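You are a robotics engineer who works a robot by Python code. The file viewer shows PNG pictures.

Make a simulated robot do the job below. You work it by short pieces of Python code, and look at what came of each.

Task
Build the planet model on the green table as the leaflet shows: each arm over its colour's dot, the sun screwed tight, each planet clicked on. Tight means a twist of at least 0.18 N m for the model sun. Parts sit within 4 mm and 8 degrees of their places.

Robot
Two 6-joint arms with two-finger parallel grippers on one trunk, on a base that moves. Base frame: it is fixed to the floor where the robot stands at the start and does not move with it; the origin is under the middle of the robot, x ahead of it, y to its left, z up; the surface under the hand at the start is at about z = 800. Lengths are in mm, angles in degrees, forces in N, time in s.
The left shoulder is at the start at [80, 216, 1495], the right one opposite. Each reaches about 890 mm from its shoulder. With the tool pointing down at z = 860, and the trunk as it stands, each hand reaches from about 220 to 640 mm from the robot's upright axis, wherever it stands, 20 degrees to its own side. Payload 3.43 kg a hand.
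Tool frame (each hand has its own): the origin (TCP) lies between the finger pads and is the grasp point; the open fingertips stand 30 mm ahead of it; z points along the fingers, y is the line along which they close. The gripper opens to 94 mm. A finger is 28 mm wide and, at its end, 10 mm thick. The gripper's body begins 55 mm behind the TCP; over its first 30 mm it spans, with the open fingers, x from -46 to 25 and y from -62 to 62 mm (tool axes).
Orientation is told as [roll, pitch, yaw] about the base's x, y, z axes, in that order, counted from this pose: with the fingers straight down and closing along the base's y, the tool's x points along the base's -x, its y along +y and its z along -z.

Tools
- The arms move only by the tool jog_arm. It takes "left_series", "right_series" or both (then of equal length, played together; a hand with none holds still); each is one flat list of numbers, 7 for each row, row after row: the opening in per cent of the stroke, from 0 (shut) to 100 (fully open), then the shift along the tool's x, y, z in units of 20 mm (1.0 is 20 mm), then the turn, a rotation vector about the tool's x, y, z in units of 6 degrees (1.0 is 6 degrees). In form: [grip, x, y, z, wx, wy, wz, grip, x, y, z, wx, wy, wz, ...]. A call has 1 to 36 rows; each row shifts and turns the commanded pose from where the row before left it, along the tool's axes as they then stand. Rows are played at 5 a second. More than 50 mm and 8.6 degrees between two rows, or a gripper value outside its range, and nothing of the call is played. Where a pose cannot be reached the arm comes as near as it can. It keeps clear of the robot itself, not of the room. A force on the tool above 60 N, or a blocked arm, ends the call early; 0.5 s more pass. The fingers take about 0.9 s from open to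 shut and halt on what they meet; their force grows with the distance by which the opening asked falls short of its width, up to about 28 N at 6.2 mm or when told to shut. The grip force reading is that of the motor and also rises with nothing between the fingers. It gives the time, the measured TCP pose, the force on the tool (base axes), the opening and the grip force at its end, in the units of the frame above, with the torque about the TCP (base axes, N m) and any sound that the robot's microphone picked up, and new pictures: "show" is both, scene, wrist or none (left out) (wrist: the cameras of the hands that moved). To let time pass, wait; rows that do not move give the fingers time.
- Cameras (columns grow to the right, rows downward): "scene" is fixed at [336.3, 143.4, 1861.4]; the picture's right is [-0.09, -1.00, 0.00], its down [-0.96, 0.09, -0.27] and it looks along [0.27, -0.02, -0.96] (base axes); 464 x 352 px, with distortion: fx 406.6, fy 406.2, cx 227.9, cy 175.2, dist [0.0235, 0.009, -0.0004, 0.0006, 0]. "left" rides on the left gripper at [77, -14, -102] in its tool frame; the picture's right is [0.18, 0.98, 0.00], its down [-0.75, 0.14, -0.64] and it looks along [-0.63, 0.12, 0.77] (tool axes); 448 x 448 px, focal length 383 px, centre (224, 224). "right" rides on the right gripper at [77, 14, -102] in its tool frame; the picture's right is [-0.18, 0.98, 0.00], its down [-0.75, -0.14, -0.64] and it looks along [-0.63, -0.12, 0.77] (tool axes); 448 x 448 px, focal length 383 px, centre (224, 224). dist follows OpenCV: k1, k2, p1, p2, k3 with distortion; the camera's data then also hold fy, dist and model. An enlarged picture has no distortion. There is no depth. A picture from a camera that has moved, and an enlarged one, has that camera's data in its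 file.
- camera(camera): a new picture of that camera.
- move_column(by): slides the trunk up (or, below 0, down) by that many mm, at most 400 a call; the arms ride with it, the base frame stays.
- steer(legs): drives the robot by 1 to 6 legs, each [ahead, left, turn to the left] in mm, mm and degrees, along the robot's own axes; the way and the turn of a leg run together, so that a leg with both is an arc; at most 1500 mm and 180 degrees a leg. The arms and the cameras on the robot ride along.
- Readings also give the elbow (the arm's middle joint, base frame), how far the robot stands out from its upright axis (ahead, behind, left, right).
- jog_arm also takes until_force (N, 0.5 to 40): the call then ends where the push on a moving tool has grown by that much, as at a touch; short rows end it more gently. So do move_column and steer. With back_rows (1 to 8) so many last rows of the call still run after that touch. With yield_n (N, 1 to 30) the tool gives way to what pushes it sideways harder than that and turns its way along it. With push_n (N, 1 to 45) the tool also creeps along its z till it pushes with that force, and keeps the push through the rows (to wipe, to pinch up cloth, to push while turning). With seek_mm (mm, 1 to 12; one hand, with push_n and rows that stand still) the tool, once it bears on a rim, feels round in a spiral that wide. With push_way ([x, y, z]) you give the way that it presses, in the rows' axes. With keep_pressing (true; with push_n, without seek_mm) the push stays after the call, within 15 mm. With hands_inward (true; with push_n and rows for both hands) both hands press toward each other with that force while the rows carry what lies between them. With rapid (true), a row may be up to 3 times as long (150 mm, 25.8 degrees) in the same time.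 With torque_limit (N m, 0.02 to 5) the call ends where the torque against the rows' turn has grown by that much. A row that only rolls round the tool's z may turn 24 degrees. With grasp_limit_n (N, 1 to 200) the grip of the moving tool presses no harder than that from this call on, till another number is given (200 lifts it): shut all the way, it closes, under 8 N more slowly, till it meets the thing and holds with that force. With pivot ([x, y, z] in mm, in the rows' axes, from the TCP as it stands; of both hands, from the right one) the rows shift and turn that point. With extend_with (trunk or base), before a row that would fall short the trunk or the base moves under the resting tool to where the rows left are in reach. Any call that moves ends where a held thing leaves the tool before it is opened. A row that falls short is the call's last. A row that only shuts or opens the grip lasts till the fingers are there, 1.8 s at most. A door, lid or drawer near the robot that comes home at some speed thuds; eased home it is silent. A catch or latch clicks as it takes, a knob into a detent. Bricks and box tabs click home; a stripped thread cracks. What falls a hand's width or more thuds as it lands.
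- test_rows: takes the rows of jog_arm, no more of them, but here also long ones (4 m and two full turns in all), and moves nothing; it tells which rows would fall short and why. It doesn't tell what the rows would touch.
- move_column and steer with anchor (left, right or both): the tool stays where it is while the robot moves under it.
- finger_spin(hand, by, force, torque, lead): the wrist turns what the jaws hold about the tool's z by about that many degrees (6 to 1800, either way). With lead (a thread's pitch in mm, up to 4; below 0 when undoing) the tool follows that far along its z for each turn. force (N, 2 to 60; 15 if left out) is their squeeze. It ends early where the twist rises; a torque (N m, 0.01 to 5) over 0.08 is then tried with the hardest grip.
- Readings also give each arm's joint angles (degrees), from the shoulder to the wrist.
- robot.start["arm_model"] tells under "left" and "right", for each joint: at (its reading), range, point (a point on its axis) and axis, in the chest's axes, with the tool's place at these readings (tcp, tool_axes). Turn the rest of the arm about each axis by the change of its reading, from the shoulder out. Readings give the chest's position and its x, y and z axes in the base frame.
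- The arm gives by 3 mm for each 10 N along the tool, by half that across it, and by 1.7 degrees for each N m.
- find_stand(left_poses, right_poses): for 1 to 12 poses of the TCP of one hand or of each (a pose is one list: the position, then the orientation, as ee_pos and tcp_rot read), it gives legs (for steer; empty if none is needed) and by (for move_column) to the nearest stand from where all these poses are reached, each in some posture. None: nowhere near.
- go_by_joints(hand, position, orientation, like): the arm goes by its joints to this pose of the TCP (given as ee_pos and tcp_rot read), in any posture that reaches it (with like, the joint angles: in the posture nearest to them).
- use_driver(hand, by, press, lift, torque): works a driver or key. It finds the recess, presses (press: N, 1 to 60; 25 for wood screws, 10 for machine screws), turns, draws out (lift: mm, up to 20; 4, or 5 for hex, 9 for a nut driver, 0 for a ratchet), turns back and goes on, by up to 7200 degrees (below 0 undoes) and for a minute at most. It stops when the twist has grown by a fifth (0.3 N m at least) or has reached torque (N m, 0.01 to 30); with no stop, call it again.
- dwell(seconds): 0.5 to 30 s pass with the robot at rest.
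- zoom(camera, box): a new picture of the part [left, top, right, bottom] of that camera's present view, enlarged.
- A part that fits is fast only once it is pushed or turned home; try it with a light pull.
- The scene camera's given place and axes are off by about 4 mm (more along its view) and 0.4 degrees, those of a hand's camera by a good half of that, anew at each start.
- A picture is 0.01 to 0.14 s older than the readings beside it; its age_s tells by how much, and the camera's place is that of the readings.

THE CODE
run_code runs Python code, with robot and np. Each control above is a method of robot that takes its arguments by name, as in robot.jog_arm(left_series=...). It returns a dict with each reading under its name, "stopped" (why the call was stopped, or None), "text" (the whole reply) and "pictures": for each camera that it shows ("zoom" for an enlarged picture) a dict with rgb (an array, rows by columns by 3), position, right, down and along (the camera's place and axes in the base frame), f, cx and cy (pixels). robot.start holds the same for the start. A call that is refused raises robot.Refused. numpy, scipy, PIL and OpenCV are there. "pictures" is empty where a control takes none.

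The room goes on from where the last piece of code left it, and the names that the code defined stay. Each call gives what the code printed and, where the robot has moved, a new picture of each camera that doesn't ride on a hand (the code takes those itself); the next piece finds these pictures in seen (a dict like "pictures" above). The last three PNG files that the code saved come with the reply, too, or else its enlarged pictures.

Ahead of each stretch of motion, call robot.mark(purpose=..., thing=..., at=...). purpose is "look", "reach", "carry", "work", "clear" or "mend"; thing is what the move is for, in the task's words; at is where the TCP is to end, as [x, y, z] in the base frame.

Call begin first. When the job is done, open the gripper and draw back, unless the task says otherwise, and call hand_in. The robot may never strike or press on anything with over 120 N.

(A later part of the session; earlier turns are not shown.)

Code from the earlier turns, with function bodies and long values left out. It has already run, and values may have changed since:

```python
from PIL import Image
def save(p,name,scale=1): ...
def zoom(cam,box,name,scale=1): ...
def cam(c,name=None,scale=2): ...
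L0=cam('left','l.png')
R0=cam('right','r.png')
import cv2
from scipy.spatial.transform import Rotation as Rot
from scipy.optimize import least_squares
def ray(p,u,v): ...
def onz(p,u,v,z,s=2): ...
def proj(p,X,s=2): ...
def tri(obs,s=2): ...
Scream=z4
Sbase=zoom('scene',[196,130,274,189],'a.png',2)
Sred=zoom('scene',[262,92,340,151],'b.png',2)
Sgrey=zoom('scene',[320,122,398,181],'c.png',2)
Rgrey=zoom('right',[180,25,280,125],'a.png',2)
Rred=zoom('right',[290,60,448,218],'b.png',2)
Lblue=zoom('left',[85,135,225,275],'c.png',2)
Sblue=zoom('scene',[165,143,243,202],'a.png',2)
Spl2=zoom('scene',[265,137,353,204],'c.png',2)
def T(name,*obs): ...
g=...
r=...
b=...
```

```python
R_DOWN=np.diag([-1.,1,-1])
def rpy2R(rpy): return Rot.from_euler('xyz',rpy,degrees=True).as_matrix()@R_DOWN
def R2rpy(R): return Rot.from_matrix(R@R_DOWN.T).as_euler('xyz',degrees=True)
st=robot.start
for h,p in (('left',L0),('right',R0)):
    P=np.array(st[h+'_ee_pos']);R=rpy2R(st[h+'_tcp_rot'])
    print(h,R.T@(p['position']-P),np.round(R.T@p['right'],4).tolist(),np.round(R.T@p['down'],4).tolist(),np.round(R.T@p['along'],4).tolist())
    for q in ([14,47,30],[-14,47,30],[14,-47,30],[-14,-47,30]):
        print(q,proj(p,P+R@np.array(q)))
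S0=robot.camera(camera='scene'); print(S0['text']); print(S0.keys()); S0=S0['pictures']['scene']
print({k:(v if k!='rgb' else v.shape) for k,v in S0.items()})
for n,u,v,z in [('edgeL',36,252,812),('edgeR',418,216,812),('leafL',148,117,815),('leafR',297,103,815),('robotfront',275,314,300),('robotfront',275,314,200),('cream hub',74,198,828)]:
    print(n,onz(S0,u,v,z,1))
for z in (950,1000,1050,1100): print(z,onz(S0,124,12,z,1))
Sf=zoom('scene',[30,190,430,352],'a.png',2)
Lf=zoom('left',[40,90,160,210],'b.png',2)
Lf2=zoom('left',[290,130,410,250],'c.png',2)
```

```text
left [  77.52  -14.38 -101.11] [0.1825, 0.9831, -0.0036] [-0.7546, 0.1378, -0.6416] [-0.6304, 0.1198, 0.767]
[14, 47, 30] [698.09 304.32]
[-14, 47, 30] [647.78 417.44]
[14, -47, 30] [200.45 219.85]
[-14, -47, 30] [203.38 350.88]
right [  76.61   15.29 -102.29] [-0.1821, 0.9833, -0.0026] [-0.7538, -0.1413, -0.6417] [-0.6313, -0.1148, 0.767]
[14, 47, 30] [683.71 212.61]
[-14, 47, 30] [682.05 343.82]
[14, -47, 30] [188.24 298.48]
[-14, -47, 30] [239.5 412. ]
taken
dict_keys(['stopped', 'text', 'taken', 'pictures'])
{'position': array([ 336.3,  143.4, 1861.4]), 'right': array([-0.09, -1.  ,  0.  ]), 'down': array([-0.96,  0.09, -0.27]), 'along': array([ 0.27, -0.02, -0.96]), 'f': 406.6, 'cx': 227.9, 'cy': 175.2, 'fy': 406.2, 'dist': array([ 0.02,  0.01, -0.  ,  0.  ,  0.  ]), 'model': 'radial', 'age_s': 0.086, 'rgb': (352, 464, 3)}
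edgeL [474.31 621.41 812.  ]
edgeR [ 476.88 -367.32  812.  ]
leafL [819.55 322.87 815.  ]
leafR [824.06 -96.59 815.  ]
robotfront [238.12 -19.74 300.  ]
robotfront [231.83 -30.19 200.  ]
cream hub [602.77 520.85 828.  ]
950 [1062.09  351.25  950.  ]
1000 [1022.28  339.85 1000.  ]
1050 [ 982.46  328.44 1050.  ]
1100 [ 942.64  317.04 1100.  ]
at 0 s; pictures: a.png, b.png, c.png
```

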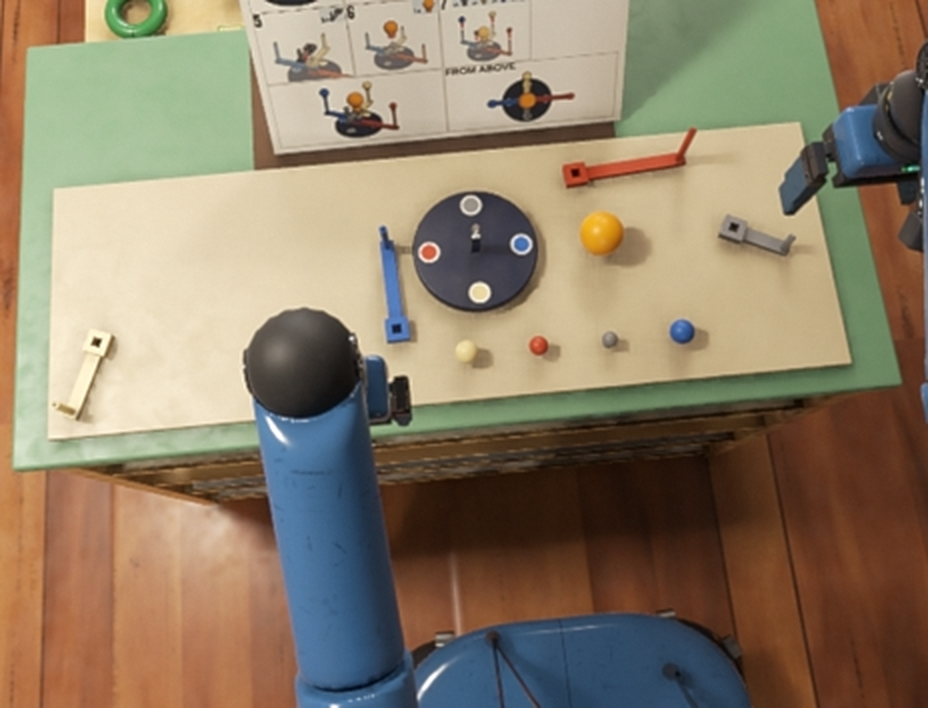

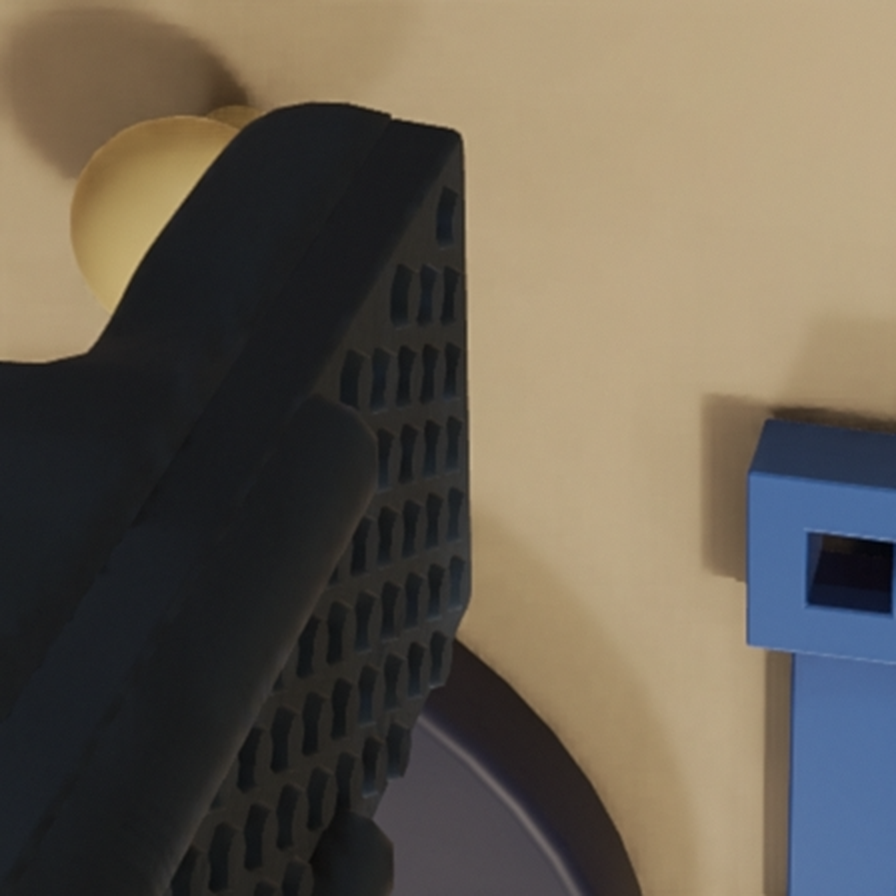

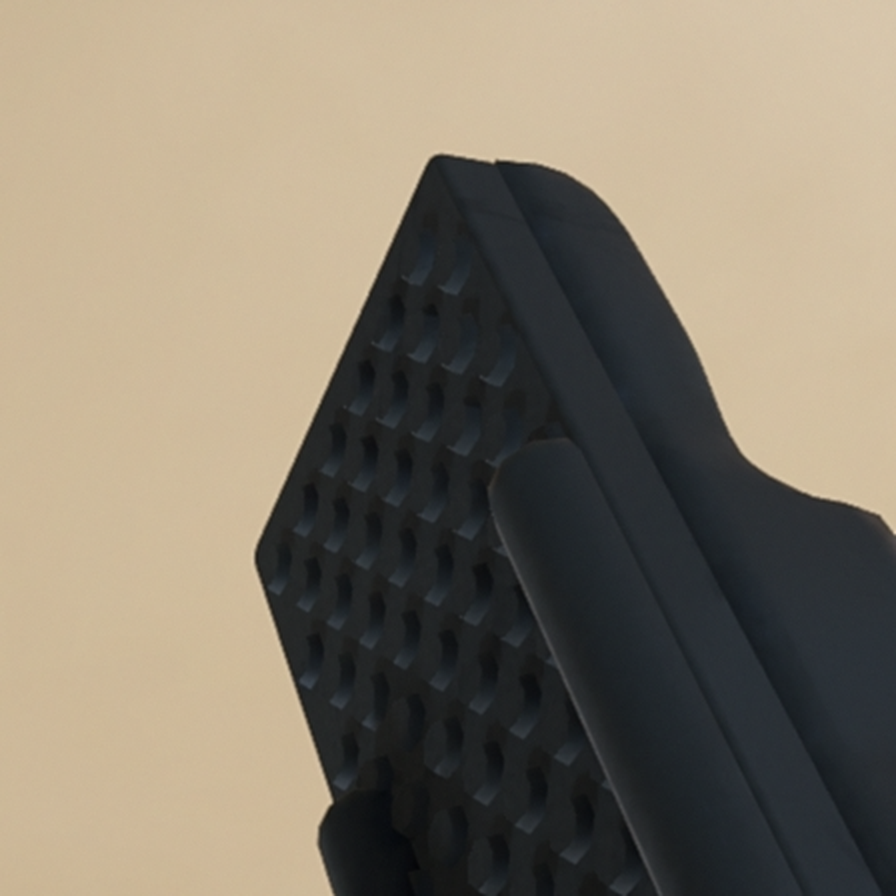

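```python
AM=robot.start['arm_model']
def fk(h,q):
    m=AM[h];Tm=np.eye(4);pts=[]
    for i in range(7):
        a=np.array(m['axis'][i]);p=np.array(m['point'][i])
        pts.append(Tm[:3,:3]@p+Tm[:3,3])
        if np.linalg.norm(a)<.5: continue
        Rr=Rot.from_rotvec(a/np.linalg.norm(a)*np.radians(q[i]-m['at'][i])).as_matrix()
        Ti=np.eye(4);Ti[:3,:3]=Rr;Ti[:3,3]=p-Rr@p;Tm=Tm@Ti
    return Tm[:3,:3]@np.array(m['tcp'])+Tm[:3,3],Tm[:3,:3]@np.array(m['tool_axes']).T,pts
def ik(h,P,R,chest,q0=None):
    m=AM[h];idx=[0,1,3,4,5,6]
    q0=np.array(m['at'] if q0 is None else q0,float)
    def f(x):
        q=q0.copy();q[idx]=x;p,r,_=fk(h,q)
        return np.r_[p+chest-P,200*Rot.from_matrix(r@R.T).as_rotvec()]
    s=least_squares(f,q0[idx]);q=q0.copy();q[idx]=s.x
    return q,np.linalg.norm(s.fun)
poses={'right':[([760,-33,848],-88),([760,-33,950],-88),([675,98,950],90),([675,98,862],90),([672,-201,848],-120),([672,-201,950],-120),([675,98,990],0),([552,-120,858],0),([552,-120,970],0),([550,-42,858],0),([730,98,980],0)],
'left':[([590,193,848],0),([590,193,970],0),([675,98,970],-90),([675,98,870],-90),([603,520,848],-25),([603,520,950],-25),([550,110,858],0),([550,110,970],0),([552,35,858],0),([675,220,970],0)]}
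for chest in ([130,70,1400],[130,70,1440],[120,50,1420]):
    print(chest)
    for h in poses:
        for P,y in poses[h]:
            q,e=ik(h,np.array(P),rpy2R([0,0,y]),np.array(chest));print(' ',h,P,y,np.round(q),round(e,1))
print(robot.find_stand(left_poses=[P+[0,0,y] for P,y in poses['left']],right_poses=[P+[0,0,y] for P,y in poses['right']])['text'])
```

```text
[130, 70, 1400]
  right [760, -33, 848] -88 [-12.  38.   0.  43.   0. -81. 100.] 0.0
  right [760, -33, 950] -88 [ -12.   36.    0.   65.    0. -101.  100.] 0.0
  right [675, 98, 950] 90 [ -28.   29.    0.   77.    0. -106.  -62.] 0.0
  right [675, 98, 862] 90 [-28.  29.   0.  62.   0. -91. -62.] 0.0
  right [672, -201, 848] -120 [  7.  18.   0.  76.  -0. -94. 113.] 0.0
  right [672, -201, 950] -120 [   7.   20.    0.   92.   -0. -112.  113.] 0.0
  right [675, 98, 990] 0 [ -28.   31.    0.   82.    0. -112.   28.] 0.0
  right [552, -120, 858] 0 [  -4.   -2.    0.  103.    0. -101.    4.] 0.0
  right [552, -120, 970] 0 [  -4.    3.    0.  119.    0. -122.    4.] 0.0
  right [550, -42, 858] 0 [ -17.   -0.    0.  101.    0. -101.   17.] 0.0
  right [730, 98, 980] 0 [ -25.   39.    0.   65.    0. -104.   25.] 0.0
  left [590, 193, 848] 0 [-14.   6.   0.  93.  -0. -98.  14.] 0.0
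  left [590, 193, 970] 0 [ -14.   10.    0.  110.   -0. -120.   14.] 0.0
  left [675, 98, 970] -90 [ -22.   26.    0.   86.    0. -112.  -68.] 0.0
  left [675, 98, 870] -90 [-22.  24.   0.  71.   0. -95. -68.] 0.0
  left [603, 520, 848] -25 [ 31.  16.   0.  78.  -0. -95. -56.] 0.0
  left [603, 520, 950] -25 [  31.   19.    0.   94.   -0. -112.  -56.] 0.0
  left [550, 110, 858] 0 [ -27.    4.    0.   96.    0. -100.   27.] 0.0
  left [550, 110, 970] 0 [ -27.    8.    0.  112.    0. -120.   27.] 0.0
  left [552, 35, 858] 0 [-36.  11.   0.  88.   0. -99.  36.] 0.0
  left [675, 220, 970] 0 [  -8.   21.    0.   93.   -0. -115.    8.] 0.0
[130, 70, 1440]
  right [760, -33, 848] -88 [-12.  46.   0.  20.   0. -66. 100.] 0.0
  right [760, -33, 950] -88 [-12.  36.   0.  58.   0. -94. 100.] 0.0
  right [675, 98, 950] 90 [-28.  29.   0.  71.   0. -99. -62.] 0.0
  right [675, 98, 862] 90 [-28.  30.   0.  52.   0. -82. -62.] 0.0
  right [672, -201, 848] -120 [  7.  19.   0.  68.  -0. -87. 113.] 0.0
  right [672, -201, 950] -120 [   7.   18.    0.   87.   -0. -105.  113.] 0.0
  right [675, 98, 990] 0 [ -28.   29.    0.   77.    0. -106.   28.] 0.0
  right [552, -120, 858] 0 [ -4.  -2.   0.  96.   0. -94.   4.] 0.0
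  right [552, -120, 970] 0 [  -4.    0.    0.  114.    0. -114.    4.] 0.0
  right [550, -42, 858] 0 [-17.  -0.   0.  94.   0. -94.  17.] 0.0
  right [730, 98, 980] 0 [-25.  39.   0.  59.   0. -98.  25.] 0.0
  left [590, 193, 848] 0 [-14.   6.   0.  85.  -0. -91.  14.] 0.0
  left [590, 193, 970] 0 [ -14.    8.    0.  105.   -0. -113.   14.] 0.0
  left [675, 98, 970] -90 [ -22.   25.    0.   80.    0. -105.  -68.] 0.0
  left [675, 98, 870] -90 [-22.  25.   0.  62.   0. -87. -68.] 0.0
  left [603, 520, 848] -25 [ 31.  17.   0.  70.  -0. -87. -56.] 0.0
  left [603, 520, 950] -25 [  31.   17.    0.   89.   -0. -106.  -56.] 0.0
  left [550, 110, 858] 0 [-27.   4.   0.  89.   0. -93.  27.] 0.0
  left [550, 110, 970] 0 [ -27.    6.    0.  107.    0. -113.   27.] 0.0
  left [552, 35, 858] 0 [-36.  11.   0.  80.   0. -92.  36.] 0.0
  left [675, 220, 970] 0 [  -8.   20.    0.   89.   -0. -108.    8.] 0.0
[120, 50, 1420]
  right [760, -33, 848] -88 [-13.  49.   0.  19.   0. -67. 101.] 0.0
  right [760, -33, 950] -88 [-13.  39.   0.  57.   0. -96. 101.] 0.0
  right [675, 98, 950] 90 [ -29.   32.    0.   68.    0. -101.  -61.] 0.0
  right [675, 98, 862] 90 [-29.  34.   0.  50.   0. -84. -61.] 0.0
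  right [672, -201, 848] -120 [  4.  20.   0.  70.  -0. -90. 116.] 0.0
  right [672, -201, 950] -120 [   4.   20.    0.   88.   -0. -108.  116.] 0.0
  right [675, 98, 990] 0 [ -29.   33.    0.   74.    0. -107.   29.] 0.0
  right [552, -120, 858] 0 [ -7.  -0.   0.  98.   0. -98.   7.] 0.0
  right [552, -120, 970] 0 [  -7.    3.    0.  115.    0. -118.    7.] 0.0
  right [550, -42, 858] 0 [-19.   2.   0.  95.   0. -97.  19.] 0.0
  right [730, 98, 980] 0 [-26.  43.   0.  55.   0. -98.  26.] 0.0
  left [590, 193, 848] 0 [-11.   6.   0.  88.  -0. -95.  11.] 0.0
  left [590, 193, 970] 0 [ -11.    9.    0.  107.   -0. -116.   11.] 0.0
  left [675, 98, 970] -90 [ -19.   26.    0.   83.    0. -108.  -71.] 0.0
  left [675, 98, 870] -90 [-19.  25.   0.  66.   0. -91. -71.] 0.0
  left [603, 520, 848] -25 [ 32.  20.   0.  69.  -0. -90. -57.] 0.0
  left [603, 520, 950] -25 [  32.   21.    0.   87.   -0. -108.  -57.] 0.0
  left [550, 110, 858] 0 [-24.   4.   0.  93.   0. -97.  24.] 0.0
  left [550, 110, 970] 0 [ -24.    7.    0.  109.    0. -117.   24.] 0.0
  left [552, 35, 858] 0 [-33.  10.   0.  85.   0. -95.  33.] 0.0
  left [675, 220, 970] 0 [  -5.   22.    0.   89.   -0. -111.    5.] 0.0
legs: None
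by: None
at 0 s; pictures: scene
```

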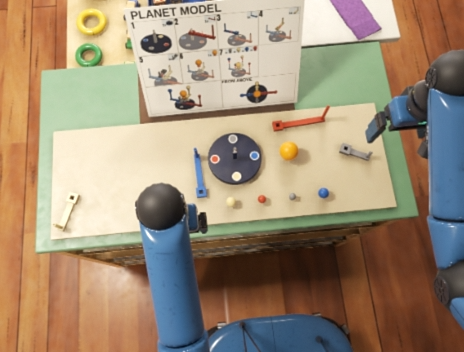

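```python
robot.mark(purpose='reach',thing='red arm',at=[765,-162,1040])
r1=robot.steer(legs=[[145,60,0]])
print(r1['text'])
if r1['stopped'] is None:
    st=robot.move_column(by=-60)
    print(st['text'])
L1=cam('left','l.png'); R1=cam('right','r.png')
```

```text
t: 2.6
left_ee_pos: [628.1, 300.1, 1029.2]
left_tcp_rot: [0.0, 0.1, -0.2]
left_force: [0.1, 0.1, 0.3]
left_torque: [0.01, -0.02, 0.01]
left_gripper_width: 93.8
left_finger_force: 0.0
left_joint angles: [3.3, 8.9, 0.0, 104.6, 0.0, -113.4, -3.4]
left_elbow: [323.3, 281.6, 1145.3]
right_ee_pos: [770.6, -161.6, 1097.8]
right_tcp_rot: [-0.1, 0.2, -0.2]
right_force: [1.1, 0.3, 1.0]
right_torque: [0.02, 0.03, 0.0]
right_gripper_width: 93.9
right_finger_force: 0.0
right_joint angles: [0.7, 34.1, 0.0, 78.8, 0.0, -112.9, -0.7]
right_elbow: [460.9, -156.3, 1215.5]
trunk travel left (down, up): [-826.0, 14.0]
robot x, y, heading: [152.2, 65.5, 0.0]
stands out: [668.0, 384.0, 364.0, 365.0]
chest position: [150.2, 62.0, 1493.9]
chest axes: [[1.0, -0.0025, -0.0014], [0.0025, 1.0, -0.0006], [0.0014, 0.0006, 1.0]]
t: 3.9
left_ee_pos: [628.4, 299.1, 968.8]
left_tcp_rot: [0.0, 0.0, -0.2]
left_force: [0.0, 0.0, 0.2]
left_torque: [0.0, 0.01, -0.03]
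left_gripper_width: 93.8
left_finger_force: 0.0
left_joint angles: [3.3, 8.9, 0.0, 104.6, 0.0, -113.5, -3.4]
left_elbow: [321.3, 282.9, 1080.0]
right_ee_pos: [769.8, -161.2, 1040.9]
right_tcp_rot: [-0.1, 0.1, -0.2]
right_force: [0.2, -0.2, 0.3]
right_torque: [0.0, 0.01, 0.01]
right_gripper_width: 93.9
right_finger_force: 0.1
right_joint angles: [0.7, 34.1, 0.0, 78.8, 0.0, -112.9, -0.7]
right_elbow: [462.1, -157.9, 1155.6]
trunk travel left (down, up): [-766.0, 74.0]
robot x, y, heading: [152.0, 65.4, 0.0]
stands out: [667.0, 384.0, 364.0, 365.0]
chest position: [148.2, 62.0, 1434.0]
chest axes: [[1.0, -0.0026, -0.0004], [0.0026, 1.0, -0.0001], [0.0004, 0.0001, 1.0]]
at 4 s; pictures: scene, l.png, r.png
```

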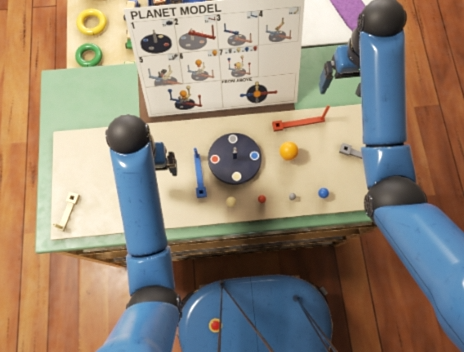

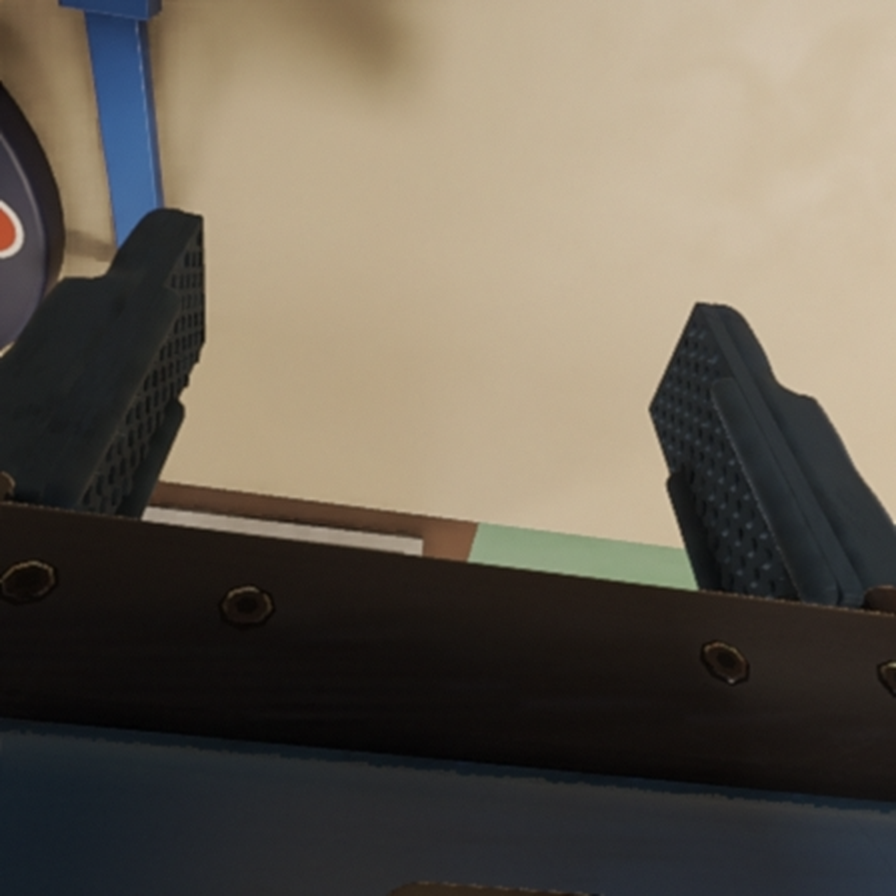

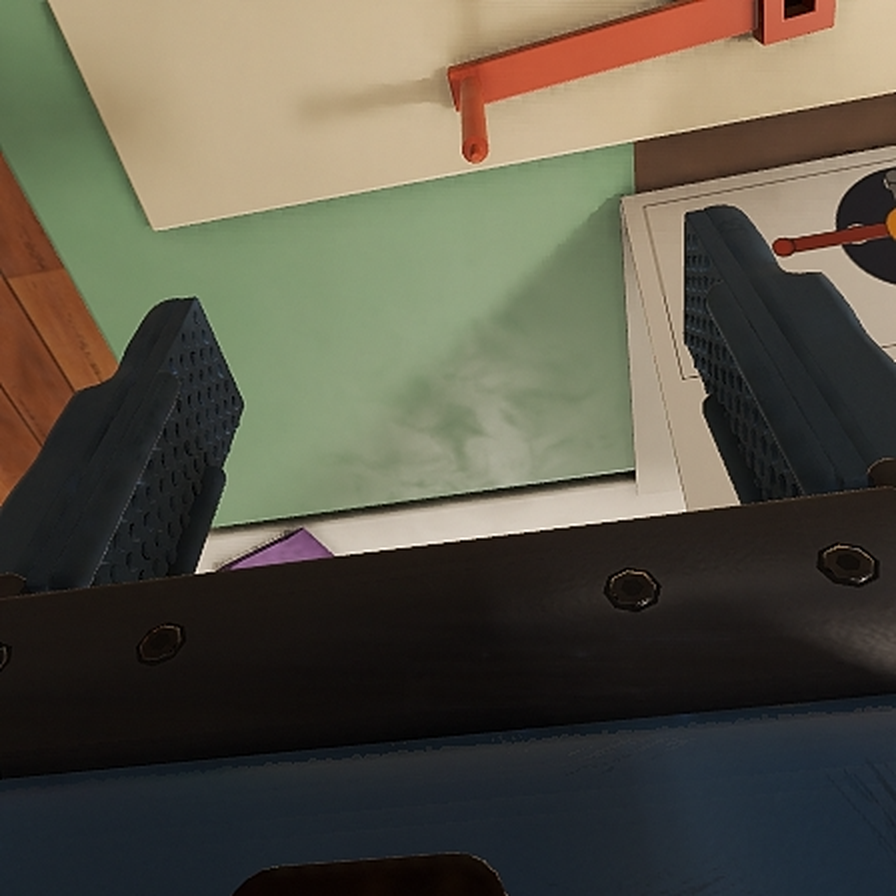

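```python
R1a=zoom('right',[195,10,285,100],'a.png',2)
R1b=zoom('right',[300,0,440,140],'b.png',2)
L1a=zoom('left',[0,0,140,140],'c.png',2)
for h,p in (('left',L1),('right',R1),('right',R1a)):
    P=np.array(st[h+'_ee_pos']);R=rpy2R(st[h+'_tcp_rot'])
    print(h,p['position'],R.T@(p['position']-P),np.round(R.T@p['right'],4).tolist(),np.round(R.T@p['down'],4).tolist(),np.round(R.T@p['along'],4).tolist())
print(repr(st['left_joint angles']),repr(st['left_ee_pos']))
```

```text
left [ 549.4  285.5 1072.6] [  78.95  -13.88 -103.8 ] [0.1835, 0.983, -0.0013] [-0.7555, 0.1403, -0.6399] [-0.6289, 0.1184, 0.7684]
right [ 692.5 -145.8 1140.8] [ 77.53  14.96 -99.79] [-0.1837, 0.9829, -0.001] [-0.7532, -0.1415, -0.6425] [-0.6317, -0.1172, 0.7664]
right [ 692.5 -145.8 1140.8] [ 77.53  14.96 -99.79] [-0.1837, 0.9829, -0.001] [-0.7532, -0.1415, -0.6425] [-0.6317, -0.1172, 0.7664]
[3.3, 8.9, 0.0, 104.6, 0.0, -113.5, -3.4] [628.4, 299.1, 968.8]
at 4 s; pictures: a.png, b.png, c.png
```

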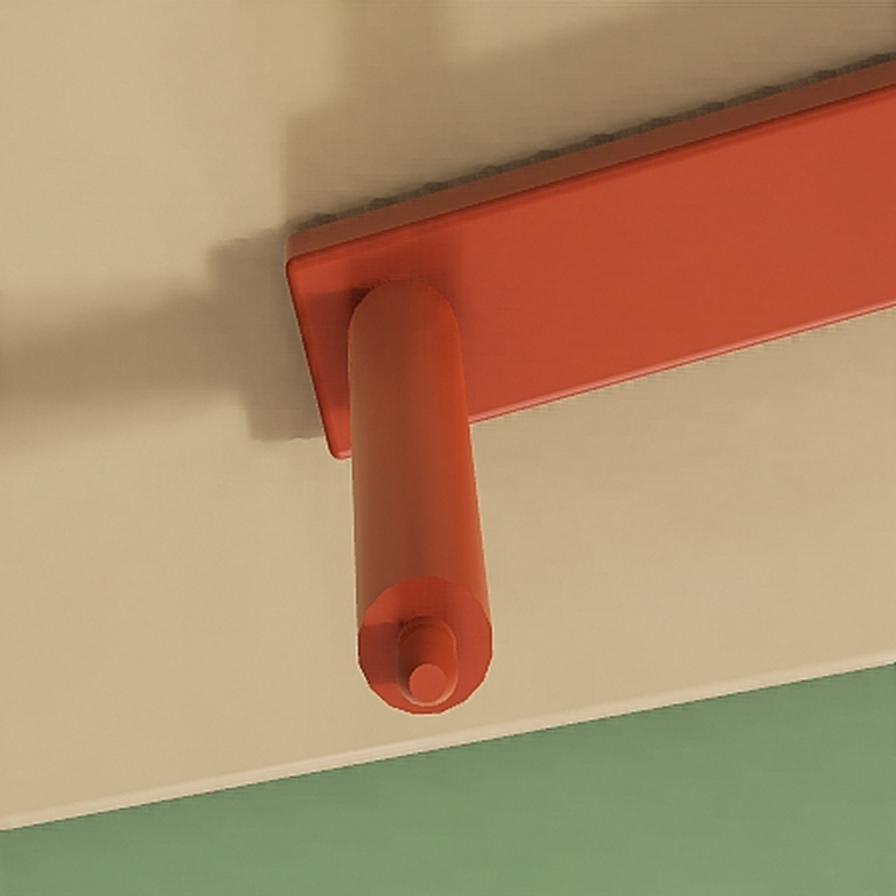

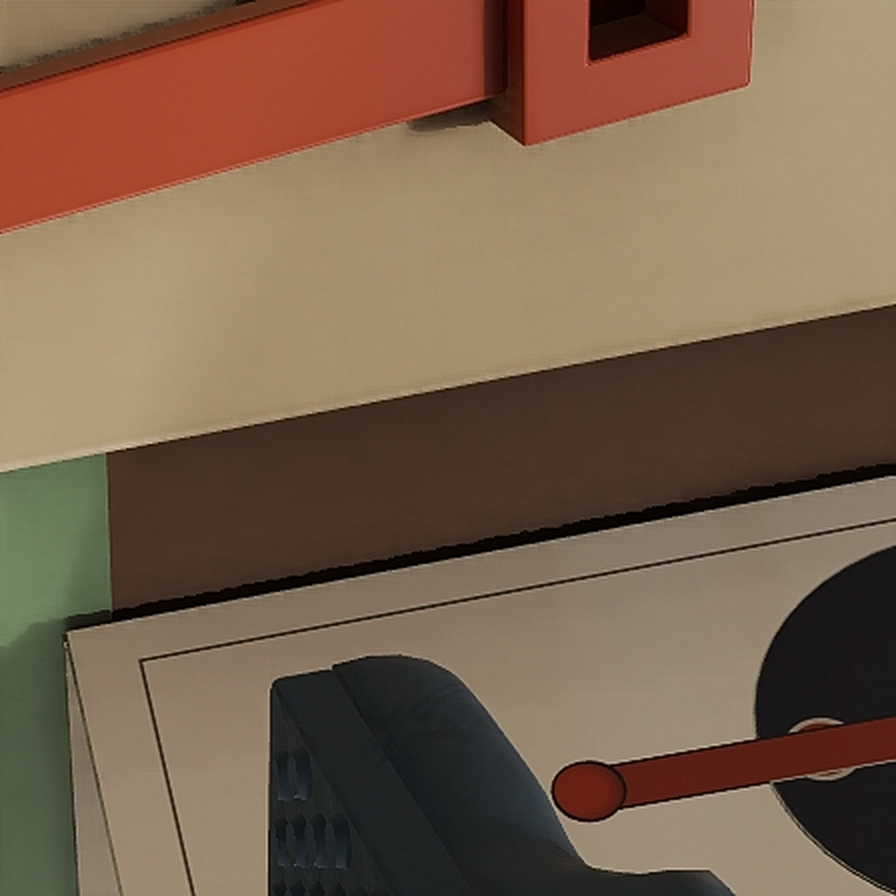

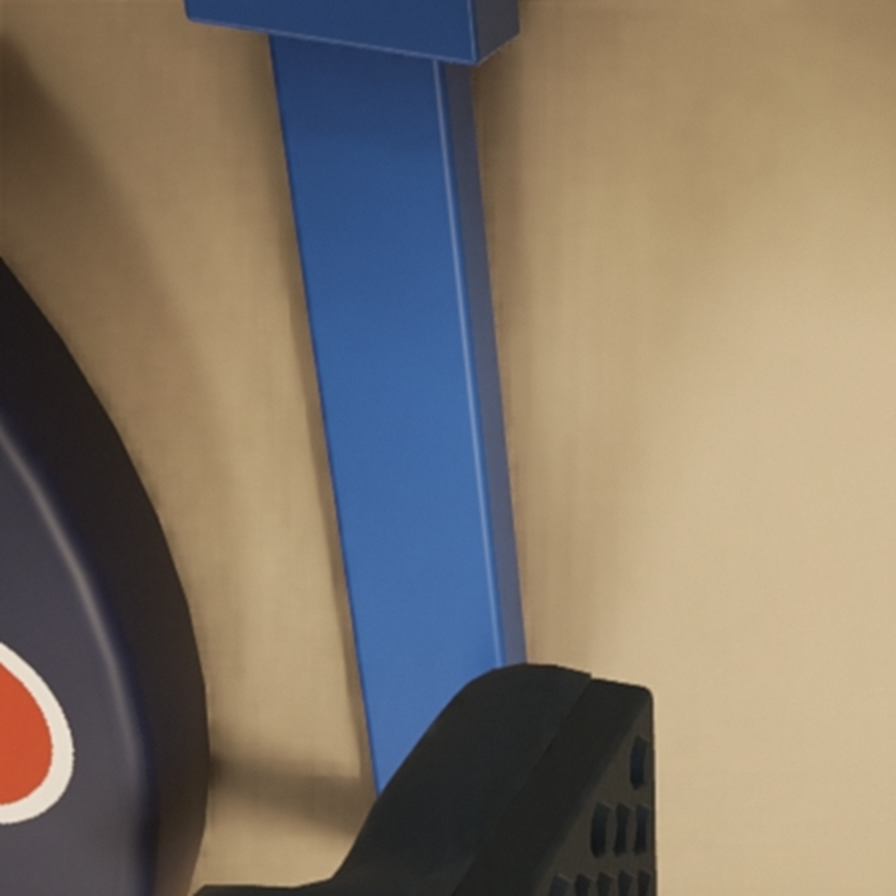

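```python
def mountR(h):
    s=-1 if h=='left' else 1
    al=np.array([-0.6305,-s*0.1176,0.7672]);al/=np.linalg.norm(al)
    ri=np.array([-s*0.1833,0.983,0]);ri-=al*(ri@al);ri/=np.linalg.norm(ri)
    return np.stack([ri,np.cross(al,ri),al],1)
MP={'left':np.array([77.2,-14.4,-102.]),'right':np.array([77.2,14.4,-102.])}
MR={h:mountR(h) for h in MP}
print(MR)
CHEST=np.array([150.0,61.0,1434.6]); CHYAW=-0.1
def tcp_est(h,s,p=None,chest=None,cy=None):
    chest=CHEST if chest is None else chest; cy=CHYAW if cy is None else cy
    Ps=[np.array(s[h+'_ee_pos'])];Rs=[rpy2R(s[h+'_tcp_rot'])]
    if p is not None:
        Rc=np.stack([p['right'],p['down'],p['along']],1)@MR[h].T
        Rs.append(Rc);Ps.append(p['position']-Rc@MP[h])
    pf,rf,_=fk(h,s[h+'_joint angles']);Rz=Rot.from_euler('z',cy,degrees=True).as_matrix()
    Ps.append(Rz@pf+chest);Rs.append(Rz@rf)
    return np.mean(Ps,0),Rot.from_matrix(np.array(Rs)).mean().as_matrix(),np.array(Ps)
VIEWS={}
def addview(name,h,s,p,**k):
    P,R,Ps=tcp_est(h,s,p,**k);VIEWS[name]=(h,P,R);PAR['v_'+name]=np.zeros(6);PRI['v_'+name]=(np.zeros(6),np.array([.5,.5,.5,.06,.06,.06]))
    print(name,P,R2rpy(R),(Ps-P).round(1).tolist())
PAR={};PRI={};OBS=[]
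def par(n,v,sig=None):
    PAR[n]=np.atleast_1d(np.array(v,float))
    PRI[n]=(PAR[n].copy(),np.ones(len(PAR[n]))*(100 if sig is None else np.array(sig)))
par('scene',np.zeros(6),[4,4,6,.4,.4,.4]);par('m_left',np.zeros(6),[2,2,2,.25,.25,.25]);par('m_right',np.zeros(6),[2,2,2,.25,.25,.25])
addview('L0','left',robot.start,L0,chest=np.array([0,0,1495.]),cy=0);addview('R0','right',robot.start,R0,chest=np.array([0,0,1495.]),cy=0)
addview('L1','left',st,L1);addview('R1','right',st,R1)
def rv(d): return cv2.Rodrigues(np.radians(np.asarray(d,float)))[0]
SC_P=np.array(Sbase['position']);SC_R=np.stack([Sbase['right'],Sbase['down'],Sbase['along']],1)
def mount(h,Q):
    m=Q['m_'+h];return MP[h]+m[:3],MR[h]@rv(m[3:])
def toolpose(v,Q):
    h,P,R=VIEWS[v];d=Q['v_'+v];return P+d[:3],rv(d[3:])@R
def campose(v,Q):
    if v=='S':
        d=Q['scene'];return SC_P+SC_R@d[:3],SC_R@rv(d[3:])
    if v in('left','right'): return mount(v,Q)
    P,R=toolpose(v,Q);mp,mr=mount(VIEWS[v][0],Q)
    return P+R@mp,R@mr
def cal(v,p):
    o,R=campose(v,PAR);q=dict(p);q.update(position=o,right=R[:,0],down=R[:,1],along=R[:,2]);return q
def ob(v,p,u,w,fn,sig=2.0,tag=''):
    OBS.append((v,np.array([(u/2-p['cx'])/p['f'],(w/2-p['cy'])/p['f']]),2*p['f']/sig,fn,tag or f'{v}({u},{w})'))
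def solve(show=3):
    keys=list(PAR);sz=np.cumsum([0]+[len(PAR[k]) for k in keys])
    def un(x): return {k:x[sz[i]:sz[i+1]] for i,k in enumerate(keys)}
    p0=np.concatenate([PRI[k][0] for k in keys]);ps=np.concatenate([PRI[k][1] for k in keys])
    def f(x):
        Q=un(x);C={};out=[]
        for v,uv,w,fn,t in OBS:
            if v not in C: C[v]=campose(v,Q)
            X=(fn(Q)-C[v][0])@C[v][1];out.append((X[:2]/X[2]-uv)*w)
        for fn in EXTRA: out.append(np.atleast_1d(fn(Q)))
        return np.r_[np.concatenate(out),(x-p0)/ps]
    s=least_squares(f,np.concatenate([PAR[k] for k in keys]),loss='soft_l1',f_scale=2)
    PAR.update({k:v.copy() for k,v in un(s.x).items()})
    global SIG
    SIG=un(np.sqrt(np.diag(np.linalg.inv(s.jac.T@s.jac))))
    e=s.fun[:2*len(OBS)].reshape(-1,2)
    print('rms',np.sqrt((e**2).mean()))
    for o,ee in zip(OBS,e):
        if np.linalg.norm(ee)>show: print('  out',o[4],ee)
def showp(*ks):
    for k in ks or PAR: print(k,PAR[k],'+-',SIG[k])
EXTRA=[]
par('zt',815);par('hub',[12.5,12,5.5]);par('bar',[7.5,7,7]) # half, height, hole half ; half width, top, overhang
for n,v in dict(red=[760,-33,-88],blue=[590,193,0],grey=[672,-201,-120],cream=[603,520,155]).items(): par('a_'+n,v)
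for n,v in dict(red=[122,88],blue=[98,76],grey=[55,52],cream=[75,64]).items(): par('d_'+n,v)
par('pin',6.5);par('fw',[13,30],[2,.5])
def loc(a,z,p):
    c,s=np.cos(np.radians(a[2])),np.sin(np.radians(a[2]));return np.array([a[0]+c*p[0]-s*p[1],a[1]+s*p[0]+c*p[1],z+p[2]])
def armpt(Q,n,k,i=0,j=0):
    H=Q['hub'];B=Q['bar'];D=Q['d_'+n]
    return {'top':(i*H[0],j*H[0],H[1]),'bot':(i*H[0],j*H[0],0),'hole':(i*H[2],j*H[2],H[1]),'pin':(D[0],0,D[1]),'post':(D[0],0,D[1]-Q['pin'][0]),'end':(D[0]+B[2],j*B[0],B[1])}[k]
def A(n,k,i=0,j=0): return lambda Q: loc(Q['a_'+n],Q['zt'][0],armpt(Q,n,k,i,j))
# grey: dir -120; left side (j=+1) is +x side
for f_,s_,r_ in [(A('grey','top',-1,1),(272,248),(740,665)),(A('grey','top',1,1),(381,286),(528,603)),(A('grey','top',1,-1),(349,386),(596,380)),(A('grey','top',-1,-1),(237,346),(819,447)),(A('grey','bot',-1,-1),(224,366),(807,405)),(A('grey','bot',1,-1),(335,404),(590,342)),(A('grey','pin'),(618,358),(127,477)),(A('grey','post'),(607,369),(132,454)),(A('grey','end',0,-1),(584,456),(98,265)),
  (A('grey','hole',-1,1),(293,286),(702,590)),(A('grey','hole',1,1),(339,302),(609,562)),(A('grey','hole',1,-1),(326,344),(640,465)),(A('grey','hole',-1,-1),(279,328),(736,492))]:
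    ob('S',Sgrey,*s_,f_);ob('R0',Rgrey,*r_,f_)
for f_,s_,r_ in [(A('red','top',-1,1),(123,353),(823,452)),(A('red','top',1,1),(233,337),None),(A('red','top',1,-1),(254,437),(690,363)),(A('red','top',-1,-1),(143,454),(835,333)),(A('red','bot',-1,-1),(139,476),(806,303)),(A('red','bot',1,-1),(248,460),(667,335)),(A('red','pin'),(794,168),(173,772)),(A('red','post'),(789,182),(167,748)),(A('red','end',0,-1),(754,343),(56,516)),
  (A('red','hole',-1,1),(161,377),(789,427)),(A('red','hole',1,1),(207,370),(728,440)),(A('red','hole',1,-1),(215,413),(729,390)),(A('red','hole',-1,-1),(169,419),(791,377))]:
    ob('S',Sred,*s_,f_)
    if r_: ob('R0',Rred,*r_,f_)
ob('R1',R1a,428,683,A('red','pin'));ob('R1',R1a,425,645,A('red','post'));ob('R1',R1a,286,261,A('red','end',0,-1),3);ob('R1',R1a,333,461,A('red','end',0,1),3)
ob('R1',R1b,750,84,A('red','top',-1,1));ob('R1',R1b,525,146,A('red','top',1,1));ob('R1',R1b,589,62,A('red','hole',1,1));ob('R1',R1b,688,37,A('red','hole',-1,1))
for f_,s_,r_ in [(A('blue','top',1,1),(366,535),(524,285)),(A('blue','top',1,-1),(480,519),(353,264)),(A('blue','top',-1,-1),(494,629),(355,117)),(A('blue','top',-1,1),(378,645),(533,138)),(A('blue','bot',-1,-1),(497,646),(370,72)),(A('blue','bot',-1,1),(381,660),(542,94)),(A('blue','end',0,1),(342,138),(473,710)),(A('blue','end',0,-1),(410,128),(384,700)),(A('blue','pin'),(357,65),None),(A('blue','post'),(358,75),None)]:
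    ob('S',Sblue,*s_,f_)
    if r_: ob('L0',Lblue,*r_,f_)
ob('L1',L1a,477,65,A('blue','top',1,1));ob('L1',L1a,187,19,A('blue','top',1,-1))
for f_,s_ in [(A('cream','top',-1,-1),(454,139)),(A('cream','top',-1,1),(561,167)),(A('cream','top',1,1),(521,277)),(A('cream','top',1,-1),(413,248)),(A('cream','bot',-1,1),(582,181)),(A('cream','pin'),(261,520)),(A('cream','post'),(274,527)),(A('cream','end',0,-1),(316,581))]: ob('S',Scream,*s_,f_)
par('base',[675,98,0]);par('bd',[52,16,64,78]) # dot radius, plate top, square top, stud top (over table)
def Bp(k):
    def fn(Q):
        d=Q['bd'];return loc(Q['base'],Q['zt'][0],{'red':(0,d[0],d[1]),'blue':(0,-d[0],d[1]),'grey':(d[0],0,d[1]),'cream':(-d[0],0,d[1]),'stud':(0,0,d[3])}[k])
    return fn
for k,uv in dict(red=(224.5,348.5),blue=(694.5,306.5),grey=(437.5,108),cream=(483,554),stud=(463,222)).items(): ob('S',Sbase,*uv,Bp(k),1)
ob('L0',Lblue,137,608.5,Bp('red'))
def Fg(i,j,w=93.85): return lambda Q: np.array([i*Q['fw'][0],j*w/2,Q['fw'][1]])
ob('left',Lf,462,129,Fg(1,-1),6);ob('left',Lf,471,602,Fg(-1,-1),6);ob('left',Lf2,433,152,Fg(1,1),6);ob('left',Lf2,253,556,Fg(-1,1),6)
ob('right',Rred,297,261,Fg(1,1),5);ob('right',Rred,293,622,Fg(-1,1),5);ob('right',R0,197,296,Fg(1,-1),2);ob('right',R0,245,404,Fg(-1,-1),2)
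solve();showp()
```

```text
{'left': array([[ 0.18, -0.75, -0.63],
       [ 0.98,  0.14,  0.12],
       [-0.  , -0.64,  0.77]]), 'right': array([[-0.18, -0.75, -0.63],
       [ 0.98, -0.14, -0.12],
       [ 0.  , -0.64,  0.77]])}
L0 [ 478.05  239.01 1030.14] [ 0.   -0.1  -0.05] [[0.2, 0.1, 0.2], [-0.2, 0.4, -0.7], [0.0, -0.5, 0.5]]
R0 [ 620.67 -221.72 1099.79] [-0.02  0.04 -0.04] [[-0.3, -0.4, -0.5], [0.4, 0.9, -0.2], [-0.2, -0.5, 0.7]]
L1 [627.66 299.17 969.85] [ 0.01  0.04 -0.2 ] [[0.7, -0.1, -1.0], [-1.2, 0.6, 0.6], [0.5, -0.5, 0.4]]
R1 [ 769.84 -161.36 1039.92] [-0.05  0.03 -0.17] [[-0.0, 0.2, 1.0], [-0.2, 0.8, -1.1], [0.3, -0.9, 0.1]]
rms 0.4213023871050786
scene [ 0.4  -2.65  6.91  0.34 -0.31  0.19] +- [2.32 3.12 1.66 0.17 0.12 0.09]
m_left [-0.05  0.08 -0.54 -0.11  0.11 -0.05] +- [0.48 0.54 0.67 0.17 0.17 0.13]
m_right [-0.28  0.18 -2.34  0.04  0.15 -0.13] +- [0.44 0.45 0.7  0.13 0.14 0.11]
v_L0 [ 0.04 -0.01  0.03 -0.   -0.    0.  ] +- [0.43 0.42 0.48 0.06 0.06 0.06]
v_R0 [ 0.05 -0.23 -0.07 -0.03 -0.    0.01] +- [0.42 0.43 0.45 0.06 0.06 0.05]
v_L1 [ 0.1   0.15 -0.02  0.01 -0.    0.  ] +- [0.41 0.44 0.48 0.06 0.06 0.06]
v_R1 [-0.24  0.1   0.08  0.03  0.01  0.  ] +- [0.41 0.4  0.44 0.06 0.06 0.06]
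zt [807.65] +- [1.18]
hub [12.77 13.1   5.52] +- [0.05 0.28 0.06]
bar [7.85 8.06 7.41] +- [0.12 0.62 0.19]
a_red [769.66 -28.46 -85.73] +- [0.68 0.56 0.15]
a_blue [601.44 195.3    2.32] +- [0.59 0.61 0.13]
a_grey [ 684.66 -201.89 -116.43] +- [0.65 0.63 0.21]
a_cream [617.36 531.13 159.58] +- [1.02 1.21 0.35]
d_red [125.2   87.66] +- [0.28 0.65]
d_blue [100.    73.59] +- [0.49 1.64]
d_grey [60.09 45.59] +- [0.17 0.68]
d_cream [80.01 60.79] +- [0.37 1.25]
pin [6.98] +- [0.35]
fw [13.53 30.13] +- [0.14 0.48]
base [686.06  98.67  -0.05] +- [0.65 0.55 0.16]
bd [52.93 17.91 64.   87.36] +- [  0.16   1.   100.     1.34]
at 4 s; pictures: none, as the robot has not moved
```

```python
from scipy.interpolate import PchipInterpolator
CMD={h:list(toolpose({'left':'L1','right':'R1'}[h],PAR)) for h in ('left','right')}
GRIP={'left':100.,'right':100.}
def plan(h,wps,v=38,w=8.0,n=None):
    """wps: (pos, rpy or yaw, grip)"""
    P0,R0_=CMD[h];K=[np.r_[P0,R2rpy(R0_),GRIP[h]]]
    for p,o,g in wps:
        o=K[-1][3:6] if o is None else ([0,0,o] if np.isscalar(o) else o)
        K.append(np.r_[p,o,K[-1][6] if g is None else g])
    K=np.array(K,float);d=np.diff(K,axis=0)
    c=np.maximum(np.hypot(np.linalg.norm(d[:,:3],axis=1)/v,np.linalg.norm(d[:,3:6],axis=1)/w),1e-3)
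    s=np.r_[0,np.cumsum(c)];F=PchipInterpolator(s,K)
    ss=np.linspace(0,s[-1],600);D=np.diff(F(ss),axis=0)
    cc=np.r_[0,np.cumsum(np.maximum(np.maximum(np.linalg.norm(D[:,:3],axis=1)/v,np.linalg.norm(D[:,3:6],axis=1)/w),1e-9))]
    nmin=int(np.ceil(cc[-1]+1.8))
    if n is None: return nmin
    wt=np.ones(n)
    if n>=5: wt[[0,-1]]=.35;wt[[1,-2]]=.75
    elif n>=3: wt[[0,-1]]=.5
    return F(np.interp(np.cumsum(wt)/wt.sum()*cc[-1],cc,ss))
def torows(h,X):
    P,R=CMD[h];rows=[]
    for x in X:
        Rn=rpy2R(x[3:6])
        rows+= [float(np.clip(x[6],0,100))]+(R.T@(x[:3]-P)/20).tolist()+(np.degrees(Rot.from_matrix(R.T@Rn).as_rotvec())/6).tolist()
        P,R=x[:3].copy(),Rn
    return rows,P,R
LOG=[]
def report(s,hs):
    print('t',s['t'],'stopped',s['stopped'],'trunk',s.get('trunk travel left (down, up)'))
    known=set(robot.start.keys())
    for k in s:
        if k not in known: print('  *',k,':',s[k])
    for h in hs:
        P,R,Ps=tcp_est(h,s,s['pictures'].get(h))
        print(' ',h,'est',P,R2rpy(R),'| est-cmd',P-CMD[h][0],'| F',s[h+'_force'],'T',s[h+'_torque'],'w',s[h+'_gripper_width'],'gf',s[h+'_finger_force'])
        LOG.append((h,CMD[h][0].copy(),Ps,s['chest position']))
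def move(left=None,right=None,v=38,w=8.0,n=None,test=True,tail=0,**kw):
    global st
    W={h:x for h,x in (('left',left),('right',right)) if x}
    N=max([plan(h,W[h],v,w) for h in W]+[n or 0])
    out={h:torows(h,plan(h,W[h],v,w,N)) for h in W}
    args={h+'_series':out[h][0]+[out[h][0][-7],0,0,0,0,0,0]*tail for h in W}
    if test:
        t=robot.test_rows(**args)
        print('test:',t['text'][:400])
        if test=='only': return t
    st=robot.jog_arm(**args,show='wrist',**kw)
    for h in W:
        GRIP[h]=out[h][0][-7];CMD[h]=[out[h][1],out[h][2]]
    report(st,W)
    if st['stopped']:
        for h in W: CMD[h]=list(tcp_est(h,st,st['pictures'].get(h))[:2])
    return st
LW=[([606,215,935],2.3,60),([601.4,195.3,885],2.3,50)]
RW=[([768,-55,965],-70,60),([769.7,-28.5,885],-85.7,50)]
t=move(left=LW,right=RW,test='only');print(t.keys())
```

```text
test: every row is in reach
dict_keys(['stopped', 'text', 'every row is in reach', 'pictures'])
at 4 s; pictures: scene
```

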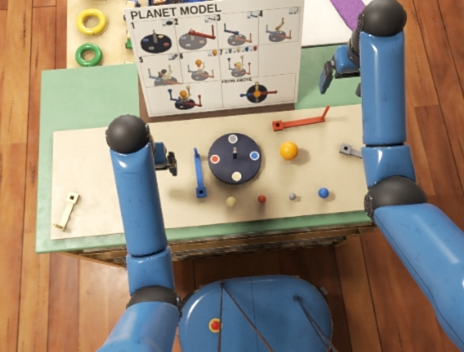

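```python
robot.mark(purpose='reach',thing='red arm (right hand) and blue arm (left hand)',at=[769.7,-28.5,840])
move(left=LW,right=RW)
L2=st['pictures']['left'];R2=st['pictures']['right']
addview('L2','left',st,L2);addview('R2','right',st,R2)
Image.fromarray(np.hstack([L2['rgb'],R2['rgb']])).save('lr.png')
def zoomat(v,X,size,name,base=None):
    h='scene' if v=='S' else VIEWS[v][0]
    p=cal(v,S0 if v=='S' else L0);u,w=proj(p,X,1)
    W_,H_=(464,352) if v=='S' else (448,448)
    sx,sy=size/2,size/2*H_/W_
    u=np.clip(u,sx,W_-sx);w=np.clip(w,sy,H_-sy)
    return zoom(h,[int(round(x)) for x in (u-sx,w-sy,u+sx,w+sy)],name,2)
L2a=zoomat('L2',A('blue','top')(PAR),110,'a.png');R2a=zoomat('R2',A('red','top')(PAR),110,'b.png')
def pred(v,p,n):
    q=cal(v,p)
    for k in ('top','hole','bot'):
        print(v,n,k,{(i,j):proj(q,A(n,k,i,j)(PAR)).round().tolist() for i in(-1,1) for j in(-1,1)})
pred('L2',L2a,'blue');pred('R2',R2a,'red')
```

```text
test: every row is in reach
t 7.0 stopped None trunk [-766.0, 74.0]
  * left joints allow a turn about the tool's z of : [180.0, -150.0]
  * right joints allow a turn about the tool's z of : [70.0, -270.0]
  left est [601.07 195.13 885.12] [0.25 0.23 2.27] | est-cmd [-0.33 -0.17  0.12] | F [-0.6, 0.4, -0.1] T [-0.02, 0.02, 0.0] w 49.1 gf 0.0
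  right est [771.26 -28.26 884.11] [ -0.21  -0.09 -85.86] | est-cmd [ 1.56  0.24 -0.89] | F [-1.0, -0.5, 0.9] T [-0.01, -0.04, -0.03] w 48.0 gf 0.1
L2 [601.07 195.13 885.12] [0.25 0.23 2.27] [[0.1, -0.2, 0.2], [-1.5, 0.7, -0.4], [1.4, -0.5, 0.2]]
R2 [771.26 -28.26 884.11] [ -0.21  -0.09 -85.86] [[0.0, -1.6, 0.1], [-0.1, 1.1, 0.6], [0.1, 0.6, -0.7]]
L2 blue top {(-1, -1): [257.0, 189.0], (-1, 1): [715.0, 272.0], (1, -1): [195.0, 608.0], (1, 1): [615.0, 677.0]}
L2 blue hole {(-1, -1): [367.0, 338.0], (-1, 1): [560.0, 373.0], (1, -1): [335.0, 517.0], (1, 1): [521.0, 549.0]}
L2 blue bot {(-1, -1): [267.0, 103.0], (-1, 1): [700.0, 183.0], (1, -1): [207.0, 507.0], (1, 1): [606.0, 574.0]}
R2 red top {(-1, -1): [176.0, 274.0], (-1, 1): [633.0, 191.0], (1, -1): [279.0, 678.0], (1, 1): [698.0, 609.0]}
R2 red hole {(-1, -1): [332.0, 374.0], (-1, 1): [525.0, 340.0], (1, -1): [372.0, 550.0], (1, 1): [558.0, 519.0]}
R2 red bot {(-1, -1): [193.0, 185.0], (-1, 1): [625.0, 105.0], (1, -1): [290.0, 575.0], (1, 1): [688.0, 508.0]}
at 7 s; pictures: scene, lr.png, a.png, b.png
```

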